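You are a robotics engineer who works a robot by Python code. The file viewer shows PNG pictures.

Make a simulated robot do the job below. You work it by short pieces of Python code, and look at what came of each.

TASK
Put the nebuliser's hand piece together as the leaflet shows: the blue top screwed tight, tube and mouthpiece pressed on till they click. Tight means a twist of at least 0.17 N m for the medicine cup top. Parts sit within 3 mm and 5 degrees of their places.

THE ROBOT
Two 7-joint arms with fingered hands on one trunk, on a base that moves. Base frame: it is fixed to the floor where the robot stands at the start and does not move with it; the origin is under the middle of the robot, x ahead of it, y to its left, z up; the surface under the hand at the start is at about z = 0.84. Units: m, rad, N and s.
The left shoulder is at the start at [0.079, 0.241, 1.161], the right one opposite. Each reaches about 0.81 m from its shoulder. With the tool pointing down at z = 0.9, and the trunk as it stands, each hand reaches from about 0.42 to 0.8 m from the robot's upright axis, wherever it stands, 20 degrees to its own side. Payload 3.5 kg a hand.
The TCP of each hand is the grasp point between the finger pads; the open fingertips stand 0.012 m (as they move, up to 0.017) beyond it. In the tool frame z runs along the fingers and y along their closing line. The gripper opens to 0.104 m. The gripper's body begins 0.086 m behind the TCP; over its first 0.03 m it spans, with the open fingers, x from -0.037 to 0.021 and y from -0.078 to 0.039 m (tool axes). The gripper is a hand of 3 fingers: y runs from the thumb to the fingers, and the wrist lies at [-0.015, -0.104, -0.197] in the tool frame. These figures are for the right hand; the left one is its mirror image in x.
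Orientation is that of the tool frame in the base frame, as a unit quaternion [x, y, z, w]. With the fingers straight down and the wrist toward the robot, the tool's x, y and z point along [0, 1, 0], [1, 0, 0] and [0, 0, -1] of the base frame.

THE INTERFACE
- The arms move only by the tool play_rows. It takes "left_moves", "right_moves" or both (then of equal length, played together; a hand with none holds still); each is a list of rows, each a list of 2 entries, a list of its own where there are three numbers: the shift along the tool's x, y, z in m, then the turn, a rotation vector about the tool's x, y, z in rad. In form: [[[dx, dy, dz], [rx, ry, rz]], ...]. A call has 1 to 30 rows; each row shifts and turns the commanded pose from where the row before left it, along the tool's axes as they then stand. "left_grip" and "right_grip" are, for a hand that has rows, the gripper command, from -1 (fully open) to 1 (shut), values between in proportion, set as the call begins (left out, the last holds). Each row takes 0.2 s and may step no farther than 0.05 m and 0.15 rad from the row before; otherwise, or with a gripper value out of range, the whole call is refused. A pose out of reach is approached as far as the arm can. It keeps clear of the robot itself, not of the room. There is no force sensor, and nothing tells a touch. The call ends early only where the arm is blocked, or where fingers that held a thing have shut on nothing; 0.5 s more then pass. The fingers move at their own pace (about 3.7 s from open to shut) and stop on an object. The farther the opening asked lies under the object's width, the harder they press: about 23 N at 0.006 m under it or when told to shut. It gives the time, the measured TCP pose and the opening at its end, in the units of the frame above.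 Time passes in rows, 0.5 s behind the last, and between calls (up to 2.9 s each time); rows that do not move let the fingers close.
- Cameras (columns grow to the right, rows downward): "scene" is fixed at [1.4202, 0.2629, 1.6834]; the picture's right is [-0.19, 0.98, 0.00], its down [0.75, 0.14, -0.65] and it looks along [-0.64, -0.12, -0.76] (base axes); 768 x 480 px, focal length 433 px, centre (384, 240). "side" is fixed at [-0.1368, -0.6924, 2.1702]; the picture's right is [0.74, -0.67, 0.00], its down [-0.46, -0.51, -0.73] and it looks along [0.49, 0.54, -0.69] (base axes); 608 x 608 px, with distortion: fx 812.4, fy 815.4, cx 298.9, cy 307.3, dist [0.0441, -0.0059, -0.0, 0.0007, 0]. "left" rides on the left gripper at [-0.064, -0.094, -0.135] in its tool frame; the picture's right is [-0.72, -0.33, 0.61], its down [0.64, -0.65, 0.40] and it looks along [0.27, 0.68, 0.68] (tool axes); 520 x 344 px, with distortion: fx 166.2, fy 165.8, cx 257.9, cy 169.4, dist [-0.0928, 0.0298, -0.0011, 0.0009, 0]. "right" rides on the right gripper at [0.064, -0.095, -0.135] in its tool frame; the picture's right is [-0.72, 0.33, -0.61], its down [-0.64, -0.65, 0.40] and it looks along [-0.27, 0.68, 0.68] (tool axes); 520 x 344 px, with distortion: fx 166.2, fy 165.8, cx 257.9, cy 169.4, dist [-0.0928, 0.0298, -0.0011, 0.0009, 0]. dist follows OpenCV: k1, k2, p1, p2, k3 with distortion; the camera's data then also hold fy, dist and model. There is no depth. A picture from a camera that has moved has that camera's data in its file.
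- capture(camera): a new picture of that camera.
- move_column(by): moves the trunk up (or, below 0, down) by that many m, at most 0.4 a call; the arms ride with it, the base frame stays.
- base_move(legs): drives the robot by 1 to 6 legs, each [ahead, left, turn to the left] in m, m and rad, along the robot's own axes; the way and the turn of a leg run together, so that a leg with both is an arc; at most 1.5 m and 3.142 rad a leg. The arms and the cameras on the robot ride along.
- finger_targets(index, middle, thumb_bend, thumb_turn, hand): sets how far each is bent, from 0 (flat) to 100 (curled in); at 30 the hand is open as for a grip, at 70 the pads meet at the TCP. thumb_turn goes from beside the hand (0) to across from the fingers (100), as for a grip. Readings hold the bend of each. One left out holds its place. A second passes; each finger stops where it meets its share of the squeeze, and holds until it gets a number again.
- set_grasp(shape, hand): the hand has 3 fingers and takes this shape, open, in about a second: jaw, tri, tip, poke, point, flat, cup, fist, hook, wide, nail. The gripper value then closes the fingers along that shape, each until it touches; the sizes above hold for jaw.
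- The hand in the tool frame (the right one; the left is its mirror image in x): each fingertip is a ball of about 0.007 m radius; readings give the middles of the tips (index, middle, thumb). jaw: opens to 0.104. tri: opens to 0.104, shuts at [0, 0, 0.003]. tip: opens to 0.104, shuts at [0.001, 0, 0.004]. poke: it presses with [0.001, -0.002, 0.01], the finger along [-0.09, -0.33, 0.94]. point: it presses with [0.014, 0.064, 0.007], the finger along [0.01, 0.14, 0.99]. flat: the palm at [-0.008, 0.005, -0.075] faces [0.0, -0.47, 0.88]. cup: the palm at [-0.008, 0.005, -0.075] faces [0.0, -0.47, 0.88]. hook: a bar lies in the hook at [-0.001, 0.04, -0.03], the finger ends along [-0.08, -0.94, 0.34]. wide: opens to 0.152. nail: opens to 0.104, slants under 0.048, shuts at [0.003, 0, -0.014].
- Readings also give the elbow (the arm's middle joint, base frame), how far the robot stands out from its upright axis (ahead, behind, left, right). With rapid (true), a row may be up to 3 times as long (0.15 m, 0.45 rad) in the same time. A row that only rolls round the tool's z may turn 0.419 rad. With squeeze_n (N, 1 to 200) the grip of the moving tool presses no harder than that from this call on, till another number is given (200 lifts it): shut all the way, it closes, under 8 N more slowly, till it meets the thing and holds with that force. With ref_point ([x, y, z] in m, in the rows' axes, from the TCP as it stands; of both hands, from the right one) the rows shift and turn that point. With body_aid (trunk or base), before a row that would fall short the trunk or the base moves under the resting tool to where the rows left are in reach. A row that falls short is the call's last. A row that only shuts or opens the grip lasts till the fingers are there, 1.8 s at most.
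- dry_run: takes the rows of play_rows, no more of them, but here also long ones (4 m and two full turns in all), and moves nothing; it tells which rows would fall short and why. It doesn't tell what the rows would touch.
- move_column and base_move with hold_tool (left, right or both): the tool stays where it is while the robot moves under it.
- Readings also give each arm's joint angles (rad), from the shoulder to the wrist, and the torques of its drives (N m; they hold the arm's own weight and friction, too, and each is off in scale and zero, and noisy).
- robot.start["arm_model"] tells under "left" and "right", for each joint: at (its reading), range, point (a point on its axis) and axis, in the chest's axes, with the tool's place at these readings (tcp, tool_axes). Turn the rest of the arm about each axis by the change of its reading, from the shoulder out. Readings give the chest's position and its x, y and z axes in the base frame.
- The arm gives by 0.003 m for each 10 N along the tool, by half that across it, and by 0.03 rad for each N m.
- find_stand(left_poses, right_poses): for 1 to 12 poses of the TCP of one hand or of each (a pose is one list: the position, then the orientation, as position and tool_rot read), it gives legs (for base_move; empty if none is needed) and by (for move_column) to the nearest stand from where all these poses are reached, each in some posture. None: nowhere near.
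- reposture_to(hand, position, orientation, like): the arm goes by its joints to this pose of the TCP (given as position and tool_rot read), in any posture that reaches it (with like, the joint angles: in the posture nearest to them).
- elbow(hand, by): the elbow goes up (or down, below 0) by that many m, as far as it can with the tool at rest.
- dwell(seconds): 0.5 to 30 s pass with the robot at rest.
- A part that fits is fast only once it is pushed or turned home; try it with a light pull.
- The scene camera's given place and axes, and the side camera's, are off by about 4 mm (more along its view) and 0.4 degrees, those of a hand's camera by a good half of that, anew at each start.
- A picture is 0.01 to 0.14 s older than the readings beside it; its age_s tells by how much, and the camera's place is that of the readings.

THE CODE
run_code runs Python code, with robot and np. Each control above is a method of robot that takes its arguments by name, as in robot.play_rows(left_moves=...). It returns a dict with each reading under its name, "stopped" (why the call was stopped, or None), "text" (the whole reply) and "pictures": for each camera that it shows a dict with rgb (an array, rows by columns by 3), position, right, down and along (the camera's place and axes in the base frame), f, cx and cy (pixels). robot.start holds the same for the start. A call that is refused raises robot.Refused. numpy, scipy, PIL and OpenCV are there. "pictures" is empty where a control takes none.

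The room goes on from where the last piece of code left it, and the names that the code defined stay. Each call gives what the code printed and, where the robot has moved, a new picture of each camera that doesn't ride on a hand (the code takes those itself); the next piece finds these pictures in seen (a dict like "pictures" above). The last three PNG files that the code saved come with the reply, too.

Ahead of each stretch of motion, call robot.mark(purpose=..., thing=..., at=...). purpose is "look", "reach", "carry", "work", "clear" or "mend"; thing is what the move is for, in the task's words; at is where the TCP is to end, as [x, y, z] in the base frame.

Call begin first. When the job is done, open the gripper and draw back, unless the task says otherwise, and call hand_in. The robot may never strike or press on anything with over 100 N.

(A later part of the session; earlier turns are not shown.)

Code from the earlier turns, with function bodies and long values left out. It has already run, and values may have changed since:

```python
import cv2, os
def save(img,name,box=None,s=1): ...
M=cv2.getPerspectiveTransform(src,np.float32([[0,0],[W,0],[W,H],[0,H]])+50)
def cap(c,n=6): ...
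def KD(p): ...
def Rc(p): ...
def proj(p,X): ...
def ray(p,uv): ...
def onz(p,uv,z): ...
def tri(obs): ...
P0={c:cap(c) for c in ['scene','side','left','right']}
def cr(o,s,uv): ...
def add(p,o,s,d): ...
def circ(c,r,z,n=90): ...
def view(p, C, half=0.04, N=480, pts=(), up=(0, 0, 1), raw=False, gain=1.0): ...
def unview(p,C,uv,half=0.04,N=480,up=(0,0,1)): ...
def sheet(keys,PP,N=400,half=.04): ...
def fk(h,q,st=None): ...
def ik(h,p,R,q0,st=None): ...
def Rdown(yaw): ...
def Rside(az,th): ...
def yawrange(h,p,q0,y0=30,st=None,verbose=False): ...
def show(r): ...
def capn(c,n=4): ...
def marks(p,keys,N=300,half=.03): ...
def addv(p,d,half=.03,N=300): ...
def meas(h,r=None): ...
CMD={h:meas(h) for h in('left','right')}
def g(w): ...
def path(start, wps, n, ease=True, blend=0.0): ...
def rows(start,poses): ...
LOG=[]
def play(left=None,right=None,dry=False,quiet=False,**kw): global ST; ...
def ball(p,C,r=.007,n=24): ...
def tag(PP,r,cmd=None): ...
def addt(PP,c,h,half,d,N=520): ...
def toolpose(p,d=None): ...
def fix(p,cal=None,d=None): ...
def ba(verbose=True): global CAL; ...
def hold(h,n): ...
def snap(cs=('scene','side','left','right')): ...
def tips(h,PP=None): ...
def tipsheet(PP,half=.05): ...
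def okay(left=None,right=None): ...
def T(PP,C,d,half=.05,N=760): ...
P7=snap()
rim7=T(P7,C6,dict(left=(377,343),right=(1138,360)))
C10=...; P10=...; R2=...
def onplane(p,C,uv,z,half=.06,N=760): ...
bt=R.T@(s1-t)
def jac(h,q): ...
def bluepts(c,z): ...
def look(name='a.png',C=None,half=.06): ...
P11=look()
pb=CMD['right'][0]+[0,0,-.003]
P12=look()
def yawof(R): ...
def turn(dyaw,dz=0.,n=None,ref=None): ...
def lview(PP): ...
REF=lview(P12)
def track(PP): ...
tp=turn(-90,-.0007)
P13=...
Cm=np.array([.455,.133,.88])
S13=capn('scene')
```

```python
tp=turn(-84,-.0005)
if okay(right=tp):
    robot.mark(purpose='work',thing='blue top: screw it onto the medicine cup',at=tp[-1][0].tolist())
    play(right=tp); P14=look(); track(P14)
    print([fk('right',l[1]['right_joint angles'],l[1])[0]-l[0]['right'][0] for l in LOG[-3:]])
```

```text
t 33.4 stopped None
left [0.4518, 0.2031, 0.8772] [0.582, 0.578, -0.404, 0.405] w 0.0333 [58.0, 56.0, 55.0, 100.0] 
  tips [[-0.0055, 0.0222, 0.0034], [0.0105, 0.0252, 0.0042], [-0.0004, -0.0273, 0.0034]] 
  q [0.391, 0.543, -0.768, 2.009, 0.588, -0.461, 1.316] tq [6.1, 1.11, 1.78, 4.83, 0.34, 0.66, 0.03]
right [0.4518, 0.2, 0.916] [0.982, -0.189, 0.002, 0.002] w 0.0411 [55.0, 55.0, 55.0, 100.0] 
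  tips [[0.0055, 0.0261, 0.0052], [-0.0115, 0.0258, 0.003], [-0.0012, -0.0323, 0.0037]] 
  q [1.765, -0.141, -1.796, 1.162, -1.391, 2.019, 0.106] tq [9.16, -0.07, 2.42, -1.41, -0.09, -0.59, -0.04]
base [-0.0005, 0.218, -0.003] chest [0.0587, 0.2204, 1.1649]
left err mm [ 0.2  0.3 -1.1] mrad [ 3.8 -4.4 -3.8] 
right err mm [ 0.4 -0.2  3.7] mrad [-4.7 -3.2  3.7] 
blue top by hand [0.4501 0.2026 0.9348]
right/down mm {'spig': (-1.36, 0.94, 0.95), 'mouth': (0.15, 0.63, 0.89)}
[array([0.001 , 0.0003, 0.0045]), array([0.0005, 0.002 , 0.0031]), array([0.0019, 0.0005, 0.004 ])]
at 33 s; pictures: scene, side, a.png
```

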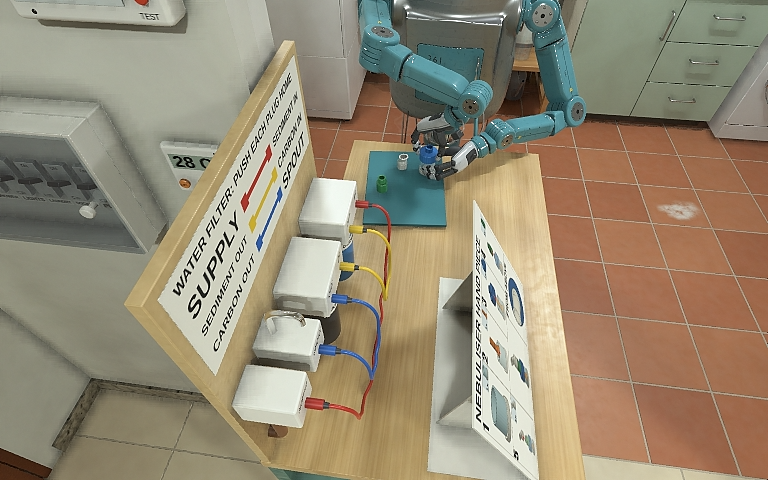

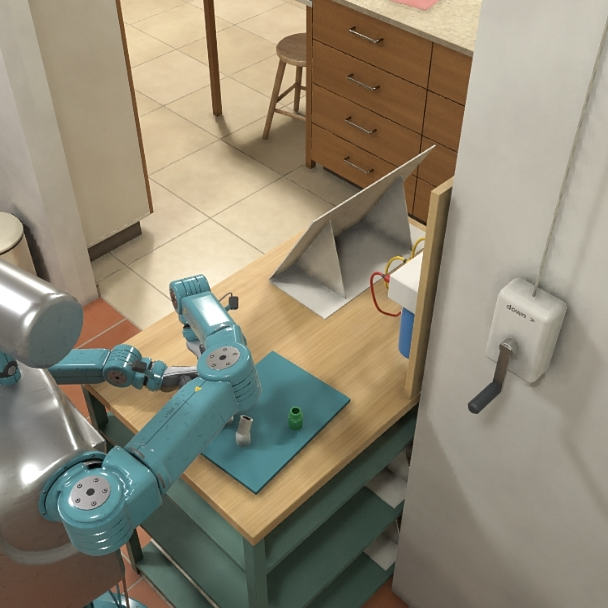

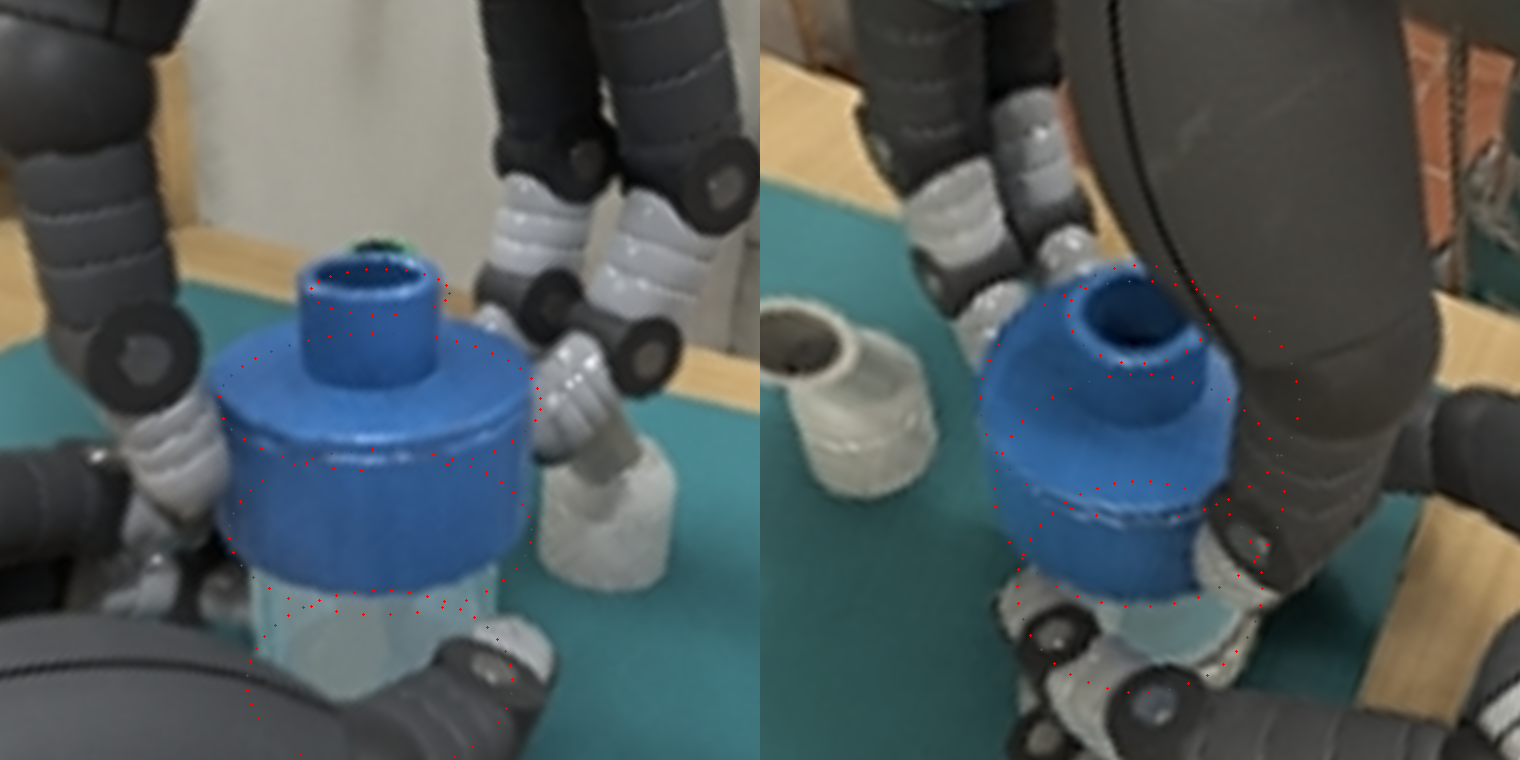

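```python
ref=np.r_[bt[:2],0]
AX=CMD['right'][0]+CMD['right'][1]@ref; print(AX)
def rewind(y1=62,z=.9145):
    p,R=CMD['right']; y0=yawof(R); c=np.r_[AX[:2],z]
    tp=[(np.r_[p[:2],(p[2]+z)/2],R),(np.r_[p[:2],z],R),((np.r_[p[:2],z]+c)/2,R),(c,R)]
    n=int(np.ceil(abs(y1-y0)/16))
    for k in range(1,n+1):
        u=k/n; u=.5*u+.5*(3*u*u-2*u**3); tp.append((c,Rdown(y0+(y1-y0)*u)))
    return tp
tp=rewind()
if okay(right=tp):
    robot.mark(purpose='work',thing='blue top: wind the hand back for the next screwing stroke',at=tp[-1][0].tolist())
    play(right=tp,right_grip=g(.064)); P15=look(); track(P15)
```

```text
[0.4495 0.2025 0.9123]
t 36.9 stopped None
left [0.4524, 0.2023, 0.8778] [0.58, 0.578, -0.406, 0.406] w 0.0337 [60.0, 57.0, 55.0, 100.0] 
  tips [[-0.0064, 0.021, 0.0043], [0.0114, 0.0236, 0.005], [-0.0012, -0.0278, 0.0027]] 
  q [0.387, 0.541, -0.764, 2.011, 0.586, -0.464, 1.319] tq [5.86, 1.98, 2.42, 3.77, -0.11, 0.3, -0.13]
right [0.4509, 0.2026, 0.9157] [0.243, 0.97, 0.0, 0.003] w 0.0631 [45.0, 46.0, 46.0, 99.0] 
  tips [[0.0065, 0.0396, 0.0038], [-0.0111, 0.0379, 0.0039], [-0.0003, -0.04, 0.0022]] 
  q [2.07, 0.473, -2.135, 2.005, -1.878, 0.504, -2.494] tq [10.57, -0.21, 5.05, -0.94, 0.0, -0.44, -0.01]
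base [-0.0005, 0.218, -0.003] chest [0.0591, 0.2204, 1.1645]
left err mm [ 0.8 -0.5 -0.5] mrad [-1.3 -1.6 -2.3] 
right err mm [1.4 0.1 1.2] mrad [-1.5 -5.8 -2.2] 
blue top by hand [0.4523 0.2001 0.9351]
right/down mm {'spig': (-1.36, 0.94, 0.96), 'mouth': (0.15, 0.31, 0.97)}
at 37 s; pictures: scene, side, a.png
```

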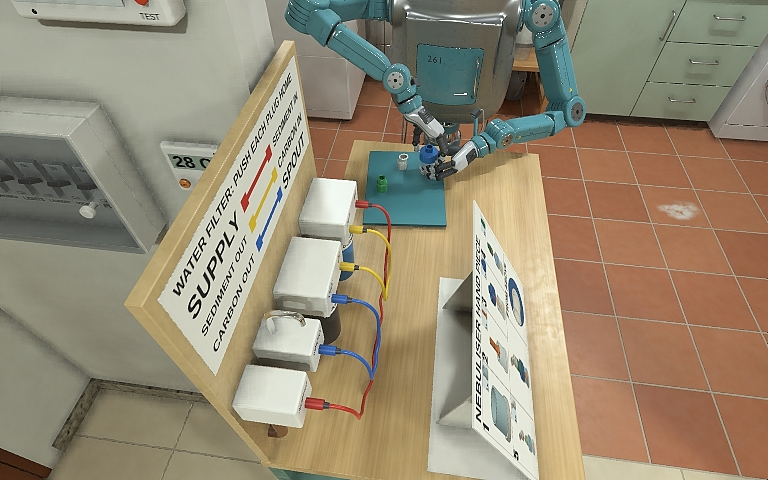

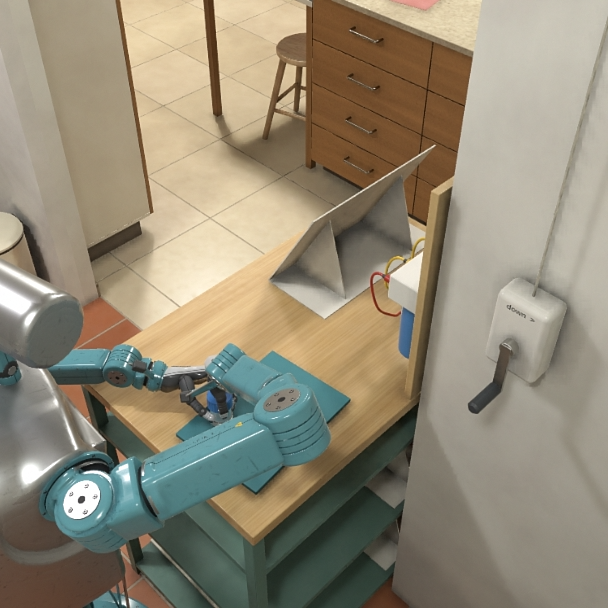

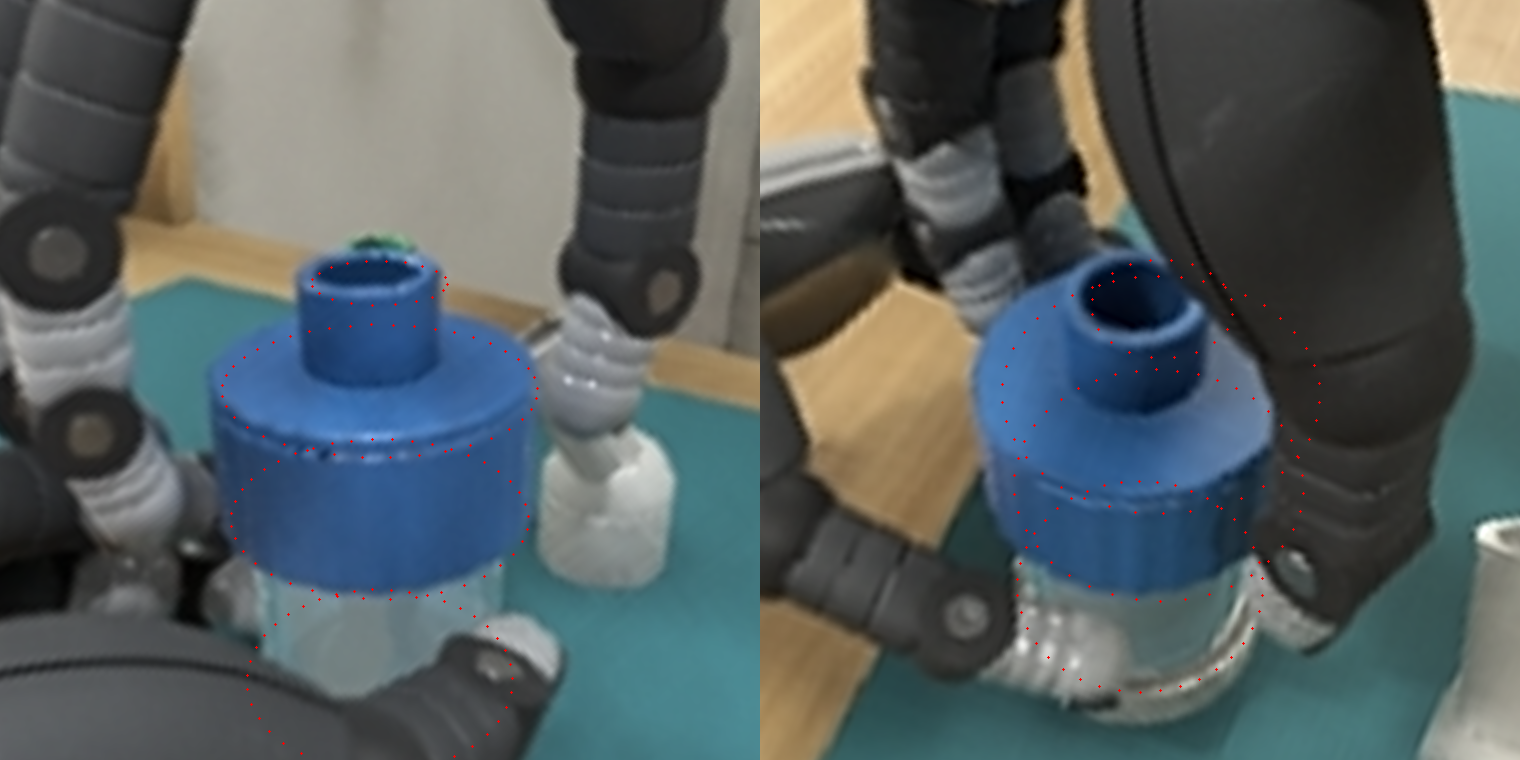

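```python
print('P11');T(P11,C10,dict(left=(377,268),right=(1146,298)),.06)
print('P12');T(P12,C10,dict(left=(379,270),right=(1141,310)),.06)
print('P14');T(P14,C10,dict(left=(370,275),right=(1139,315)),.06)
print('P15');T(P15,C10,dict(left=(368,274),right=(1135,296)),.06)
Cz=np.r_[rim7[:2],.90]
save(np.hstack([view(PP['left'],Cz,.045,600) for PP in(P12,P14,P15)]),'a.png')
save(np.hstack([view(PP['right'],Cz,.045,600) for PP in(P12,P14,P15)]),'b.png')
# the leaflet again, closer
srcs=np.mean([robot.capture(camera='scene')['pictures']['scene']['rgb'].astype(np.float32) for i in range(10)],axis=0)
out=cv2.warpPerspective(cv2.GaussianBlur(srcs,(0,0),.45),np.diag([1.2,1.2/.88,1])@M,(1800,1350),flags=cv2.INTER_LANCZOS4)
save(np.clip(out,0,255).astype(np.uint8),'leaf.png')
```

```text
P11
[0.4509 0.2021 0.9379] [array([0. , 0.3]), array([ 0.3, -0.1])]
P12
[0.4497 0.2023 0.9373] [array([0.1, 1.2]), array([ 1. , -0.4])]
P14
[0.4518 0.2034 0.9368] [array([-0.5,  0.1]), array([ 0.4, -0.3])]
P15
[0.451  0.2039 0.9373] [array([0. , 0.4]), array([ 0.4, -0.1])]
at 37 s; pictures: a.png, b.png, leaf.png
```

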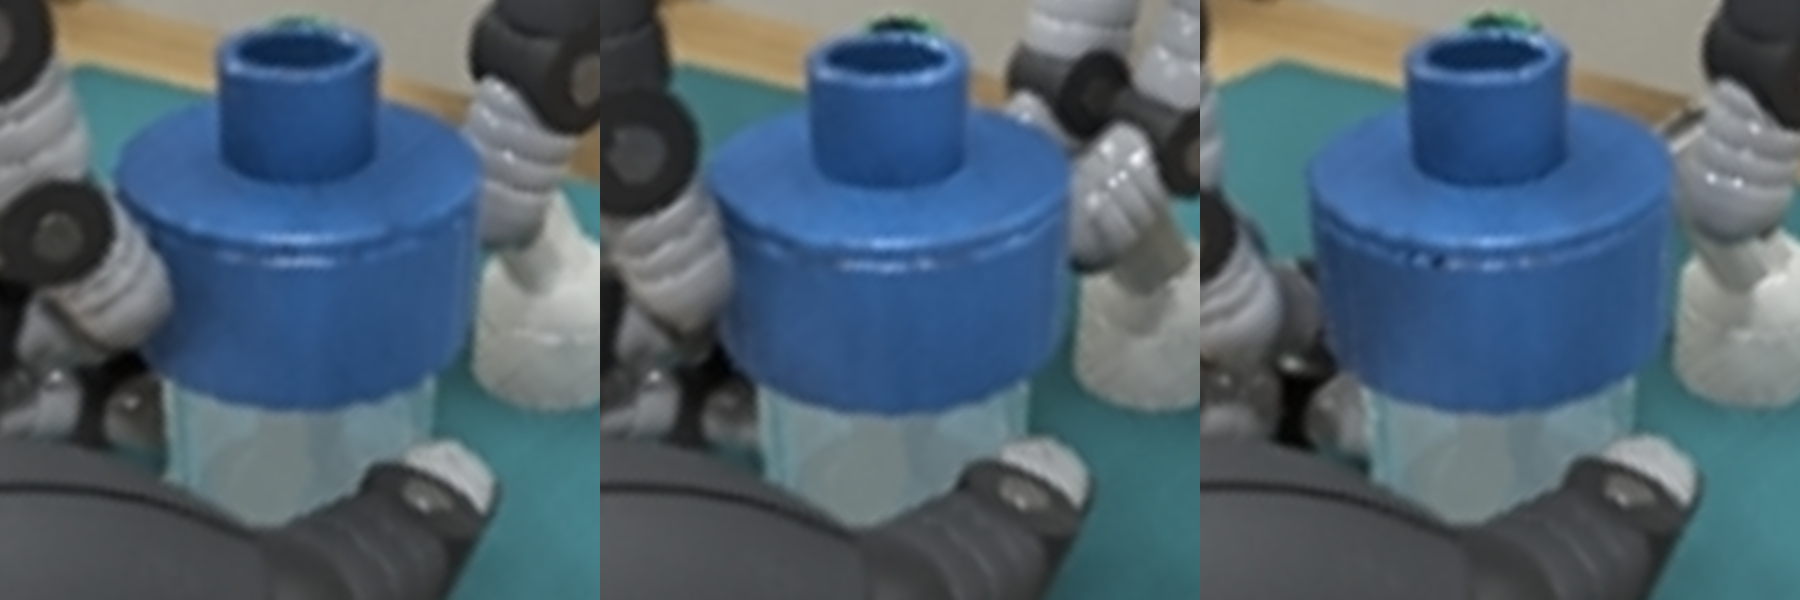

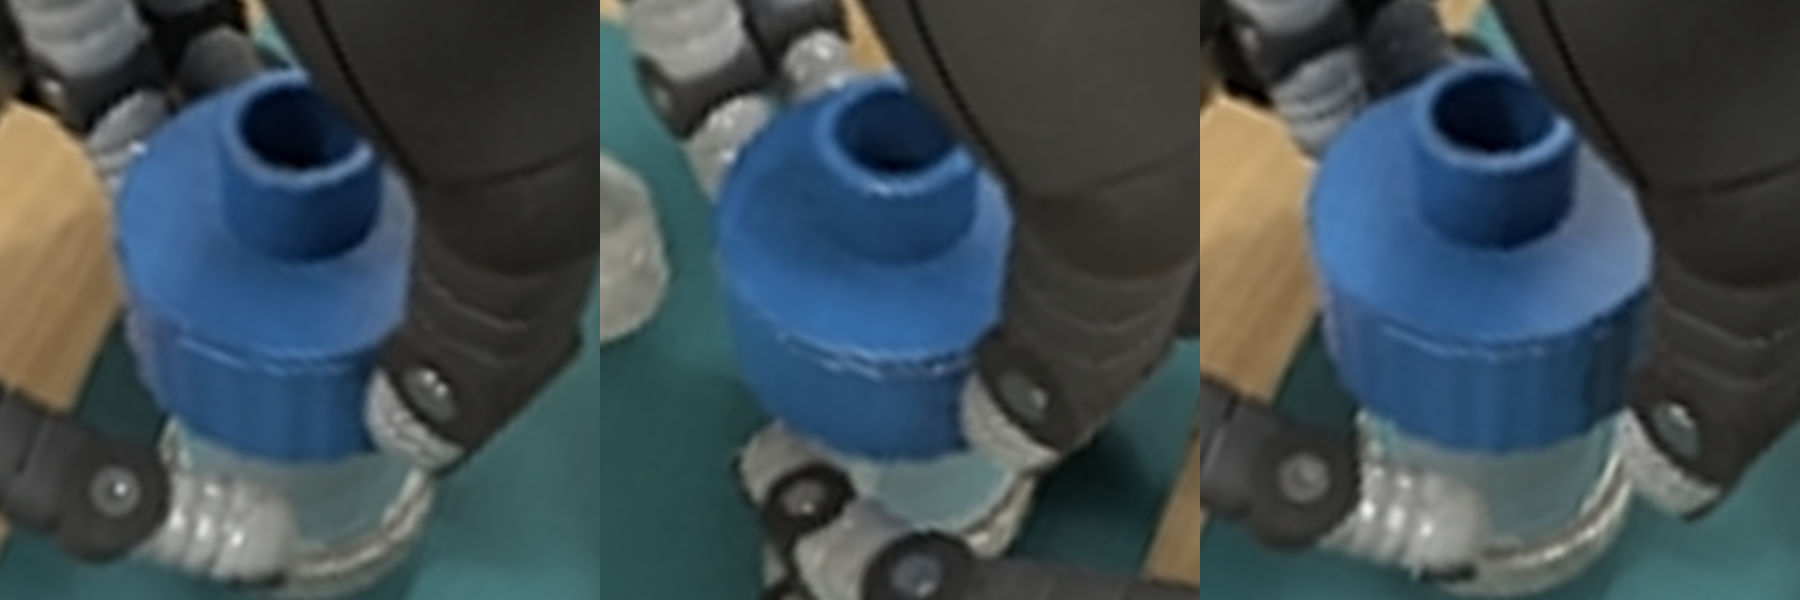

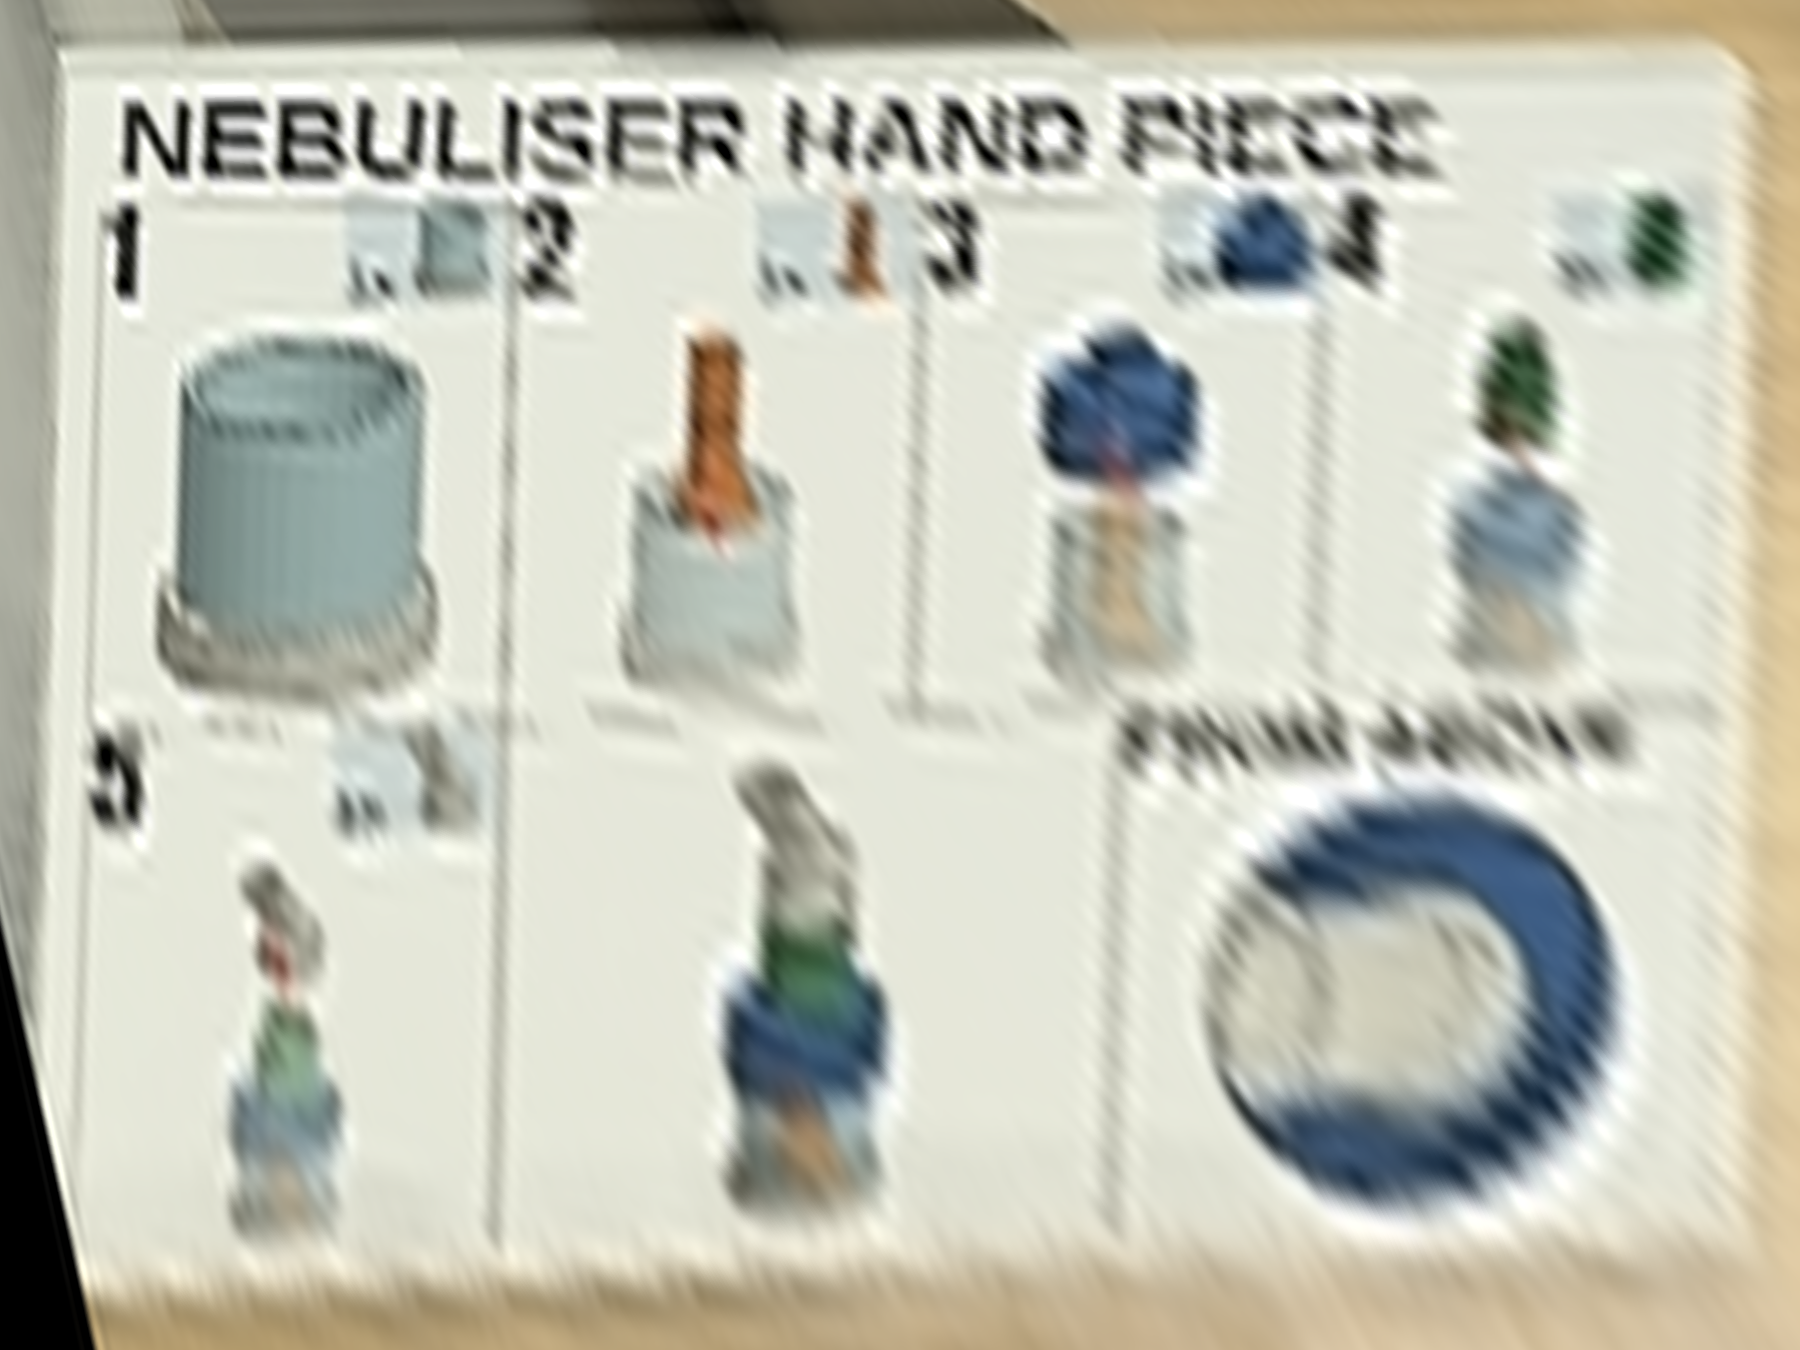

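```python
R=CMD['right'][1]; pg=np.r_[AX[:2],.9148]-R@np.array([-.0018,-.0010,0])
robot.mark(purpose='work',thing='blue top: screw it onto the medicine cup',at=pg.tolist())
play(right=[(pg,R)]*3,right_grip=1,squeeze_n=15); P16=look(); track(P16)
```

```text
t 38.2 stopped None
left [0.4523, 0.202, 0.8778] [0.58, 0.578, -0.406, 0.406] w 0.0337 [60.0, 57.0, 55.0, 100.0] 
  tips [[-0.0064, 0.021, 0.0043], [0.0114, 0.0236, 0.005], [-0.0006, -0.0275, 0.0037]] 
  q [0.389, 0.541, -0.766, 2.011, 0.586, -0.466, 1.319] tq [6.36, 3.14, 2.39, 3.6, 0.03, 0.18, -0.07]
right [0.4492, 0.2042, 0.9159] [0.244, 0.97, 0.0, 0.002] w 0.0437 [54.0, 54.0, 53.0, 100.0] 
  tips [[0.0054, 0.0283, 0.0032], [-0.0118, 0.0265, 0.004], [0.0001, -0.0321, 0.0035]] 
  q [2.07, 0.468, -2.131, 2.004, -1.878, 0.51, -2.487] tq [10.82, 0.43, 4.85, -1.37, 0.0, -0.35, -0.09]
base [-0.0005, 0.218, -0.003] chest [0.0592, 0.2204, 1.1645]
left err mm [ 0.7 -0.8 -0.5] mrad [-1.3 -1.6 -2.3] 
right err mm [ 0.8 -0.1  1.1] mrad [-1.  -3.9 -4.2] 
blue top by hand [0.451  0.2018 0.9355]
right/down mm {'spig': (-1.36, 0.94, 0.96), 'mouth': (0.0, 0.0, 0.99)}
at 38 s; pictures: scene, side, a.png
```

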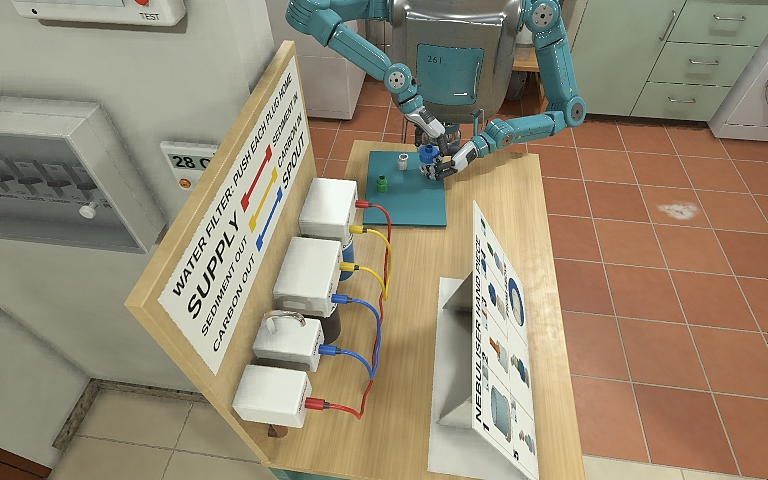

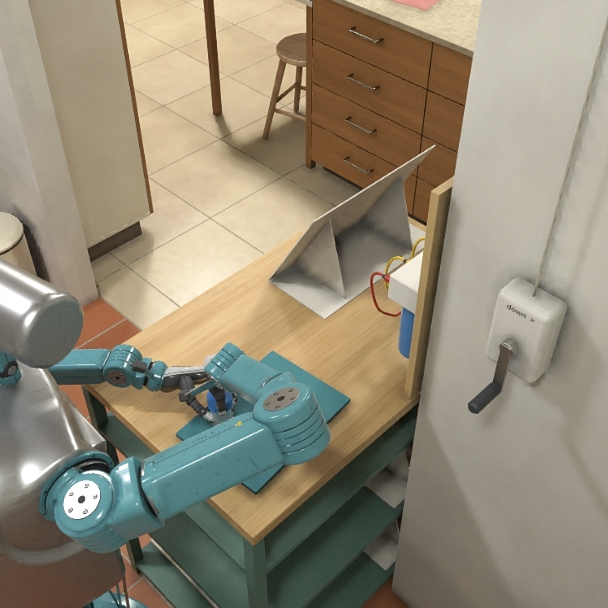

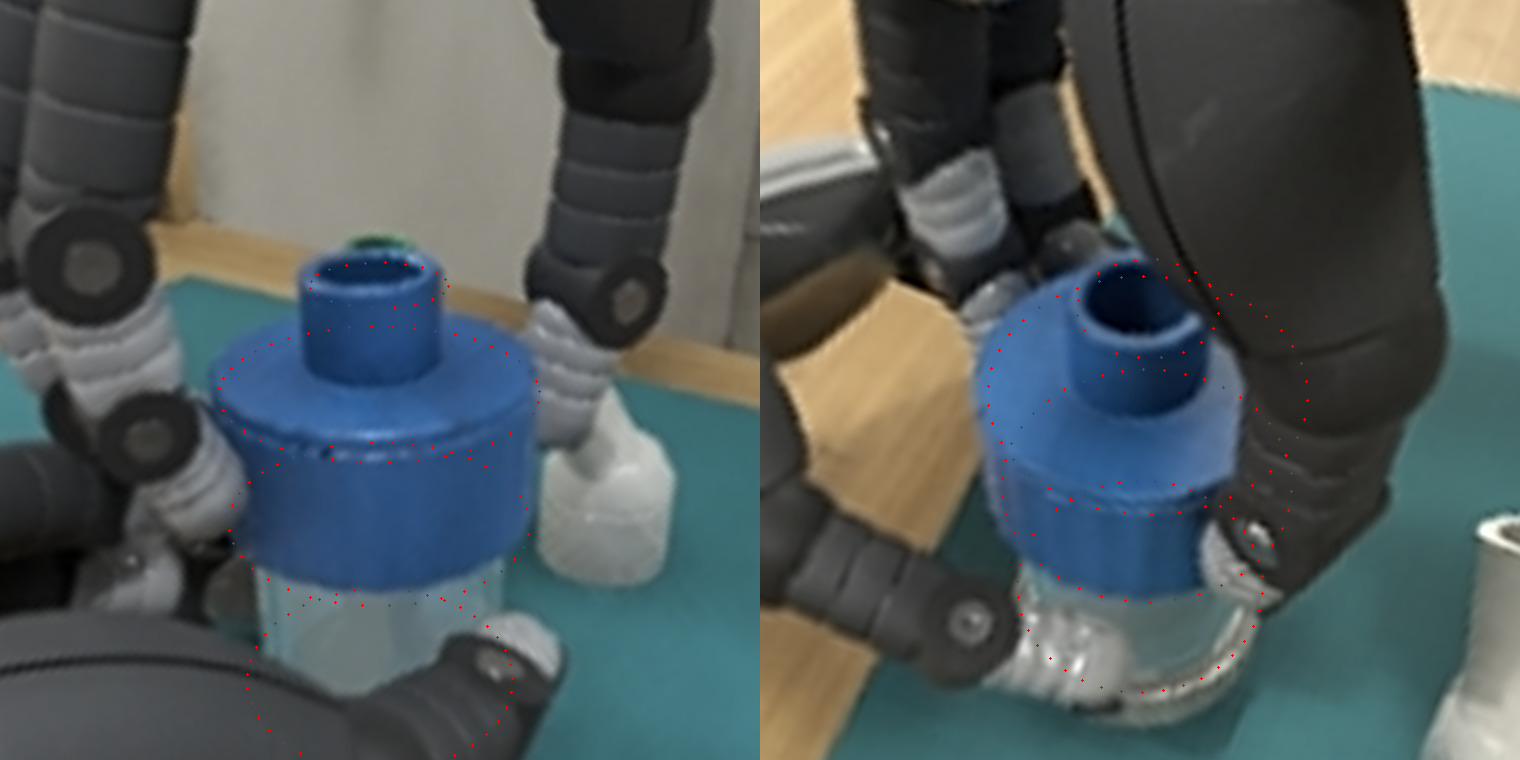

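```python
s=T(P16,C10,dict(left=(370,273),right=(1139,299)),.06)
t,R=toolpose(P16['right']); bt=R.T@(s-t); print(bt)
bt[:2]=[-.0022,-.0007]
def stroke(dyaw,dz,push=0.,n=None):
    tp=turn(dyaw,dz,n); c=CMD['right'][0]+CMD['right'][1]@np.r_[bt[:2],0]; d=np.r_[AX[:2]-c[:2],-push]
    return [(p+d*min(1,(k+1)/2),R) for k,(p,R) in enumerate(tp)]
tp=stroke(-58,-.0004,push=.0026)
if okay(right=tp):
    play(right=tp); P17=look(); track(P17)
```

```text
[0.451  0.2033 0.9372] [array([0. , 0.6]), array([ 0.5, -0.2])]
[-0.002  -0.0001 -0.0223]
t 40.1 stopped None
left [0.4524, 0.2023, 0.8773] [0.582, 0.579, -0.405, 0.403] w 0.0347 [59.0, 57.0, 55.0, 100.0] 
  tips [[-0.0064, 0.021, 0.0043], [0.0115, 0.024, 0.0042], [-0.0006, -0.0275, 0.0037]] 
  q [0.391, 0.543, -0.768, 2.011, 0.588, -0.466, 1.318] tq [6.17, 2.16, 2.9, 4.83, 0.11, 0.71, 0.02]
right [0.4503, 0.2045, 0.913] [0.683, 0.73, 0.004, 0.002] w 0.0427 [55.0, 55.0, 54.0, 100.0] 
  tips [[0.0063, 0.0272, 0.0048], [-0.0118, 0.0265, 0.004], [-0.0012, -0.0319, 0.0033]] 
  q [1.925, 0.279, -1.934, 2.094, -2.224, 1.37, -1.241] tq [9.73, -0.46, 3.99, -1.46, -0.35, 0.17, 0.04]
base [-0.0005, 0.218, -0.003] chest [0.0579, 0.2196, 1.164]
left err mm [ 0.8 -0.5 -1. ] mrad [ 5.7 -0.1 -5.1] 
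right err mm [ 0.2 -0.3  1.2] mrad [ 3.1 -8.4 -3.3] 
blue top by hand [0.45   0.2028 0.9348]
right/down mm {'spig': (-0.45, 1.42, 0.9), 'mouth': (0.61, -1.73, 0.91)}
at 40 s; pictures: scene, side, a.png
```

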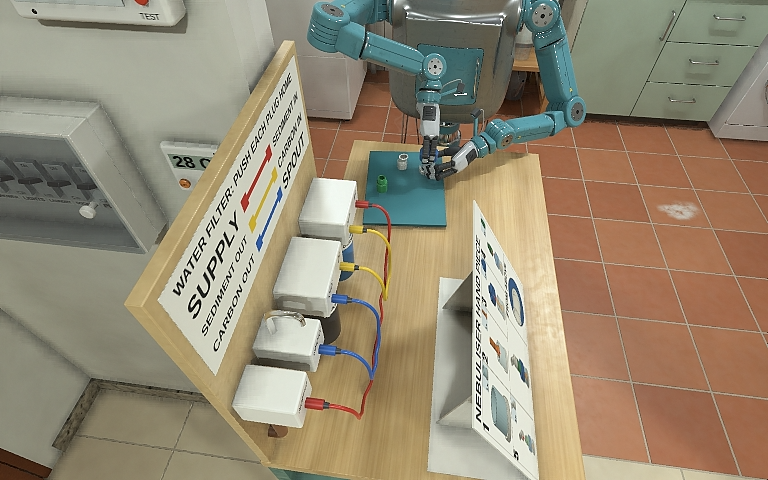

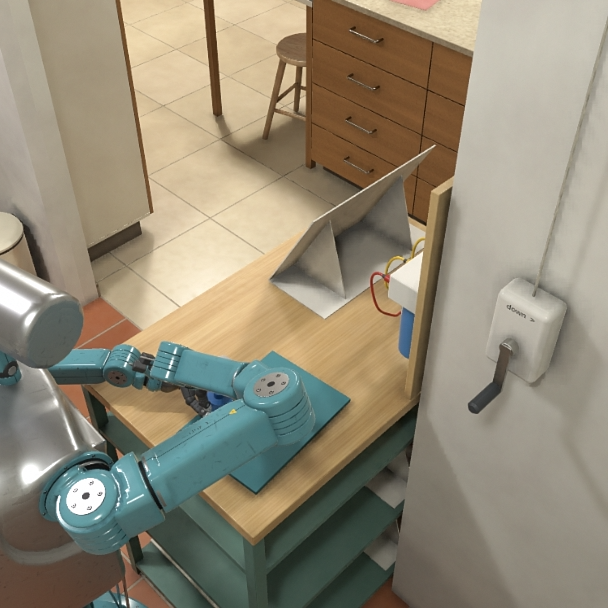

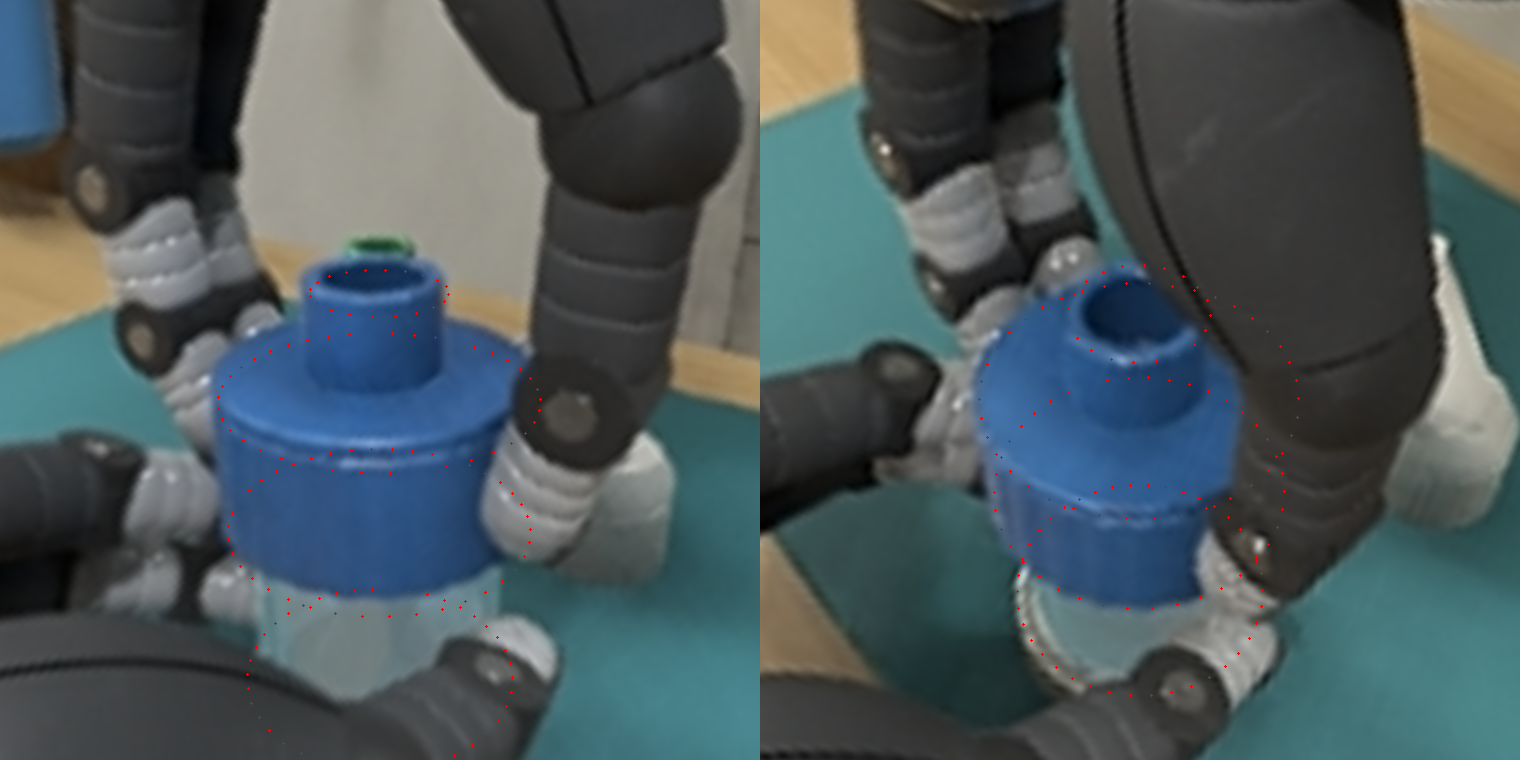

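```python
def track(PP):
    im=lview(PP); o={}
    for k,(x0,y0,x1,y1) in dict(spig=(315,258,445,310),skirt=(300,560,430,612),mouth=(590,565,690,600),bg=(700,320,750,380)).items():
        pad=np.pad(im,((30,30),(30,30),(0,0)),mode='edge')
        m=cv2.matchTemplate(pad[y0+15:y1+80,x0+10:x1+50].astype(np.float32),REF[y0:y1,x0:x1].astype(np.float32),cv2.TM_CCOEFF_NORMED)
        _,v,_,l=cv2.minMaxLoc(m); o[k]=(round((l[0]-20)/6.6,2),round((l[1]-15)/6.2,2),round(v,2))
    print('right/down mm',o)
for PP in(P13,P14,P15,P16,P17): track(PP)
tp=stroke(-58,-.0006)
if okay(right=tp):
    play(right=tp); P18=look(); track(P18)
```

```text
right/down mm {'spig': (-1.67, 0.32, 0.57), 'skirt': (-3.03, 0.48, 0.86), 'mouth': (-0.15, -0.16, 0.94), 'bg': (0.0, 0.0, 0.99)}
right/down mm {'spig': (-1.36, 0.97, 0.95), 'skirt': (-0.76, 0.65, 0.98), 'mouth': (0.0, 0.0, 0.96), 'bg': (-0.15, 0.0, 0.93)}
right/down mm {'spig': (-1.36, 0.97, 0.96), 'skirt': (-0.3, 0.97, 0.98), 'mouth': (0.0, 0.16, 0.98), 'bg': (0.0, 0.32, 0.98)}
right/down mm {'spig': (-1.36, 0.97, 0.96), 'skirt': (-0.45, 0.97, 0.98), 'mouth': (-0.15, 0.16, 0.99), 'bg': (-0.15, 0.16, 0.98)}
right/down mm {'spig': (-0.61, 1.45, 0.88), 'skirt': (-0.91, 1.45, 0.99), 'mouth': (0.91, -2.42, 0.77), 'bg': (-0.3, -0.32, 0.99)}
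t 42.0 stopped None
left [0.4526, 0.2025, 0.8774] [0.582, 0.579, -0.405, 0.403] w 0.0344 [59.0, 57.0, 55.0, 100.0] 
  tips [[-0.0064, 0.021, 0.0043], [0.0115, 0.024, 0.0042], [-0.0005, -0.0277, 0.0025]] 
  q [0.393, 0.545, -0.768, 2.009, 0.592, -0.463, 1.318] tq [6.46, 0.95, 2.1, 5.13, 0.15, 0.52, 0.02]
right [0.4517, 0.2032, 0.9133] [0.952, 0.307, 0.002, 0.003] w 0.0427 [55.0, 55.0, 54.0, 100.0] 
  tips [[0.0063, 0.0272, 0.0048], [-0.0107, 0.0259, 0.0036], [0.0001, -0.0306, 0.003]] 
  q [1.883, -0.026, -1.885, 1.689, -1.77, 1.813, -0.508] tq [9.94, -0.14, 4.12, -1.81, -0.38, -0.04, 0.1]
base [-0.0005, 0.218, -0.003] chest [0.0578, 0.2196, 1.1644]
left err mm [ 1.  -0.3 -0.9] mrad [ 5.7 -0.1 -5.1] 
right err mm [-0.  -0.1  2.1] mrad [-4.5 -5.7 -4.4] 
blue top by hand [0.4501 0.2025 0.9342]
right/down mm {'spig': (-1.67, 1.61, 0.4), 'skirt': (-3.03, 4.35, 0.55), 'mouth': (-0.15, 0.0, 0.95), 'bg': (-0.45, -0.32, 0.94)}
at 42 s; pictures: scene, side, a.png
```

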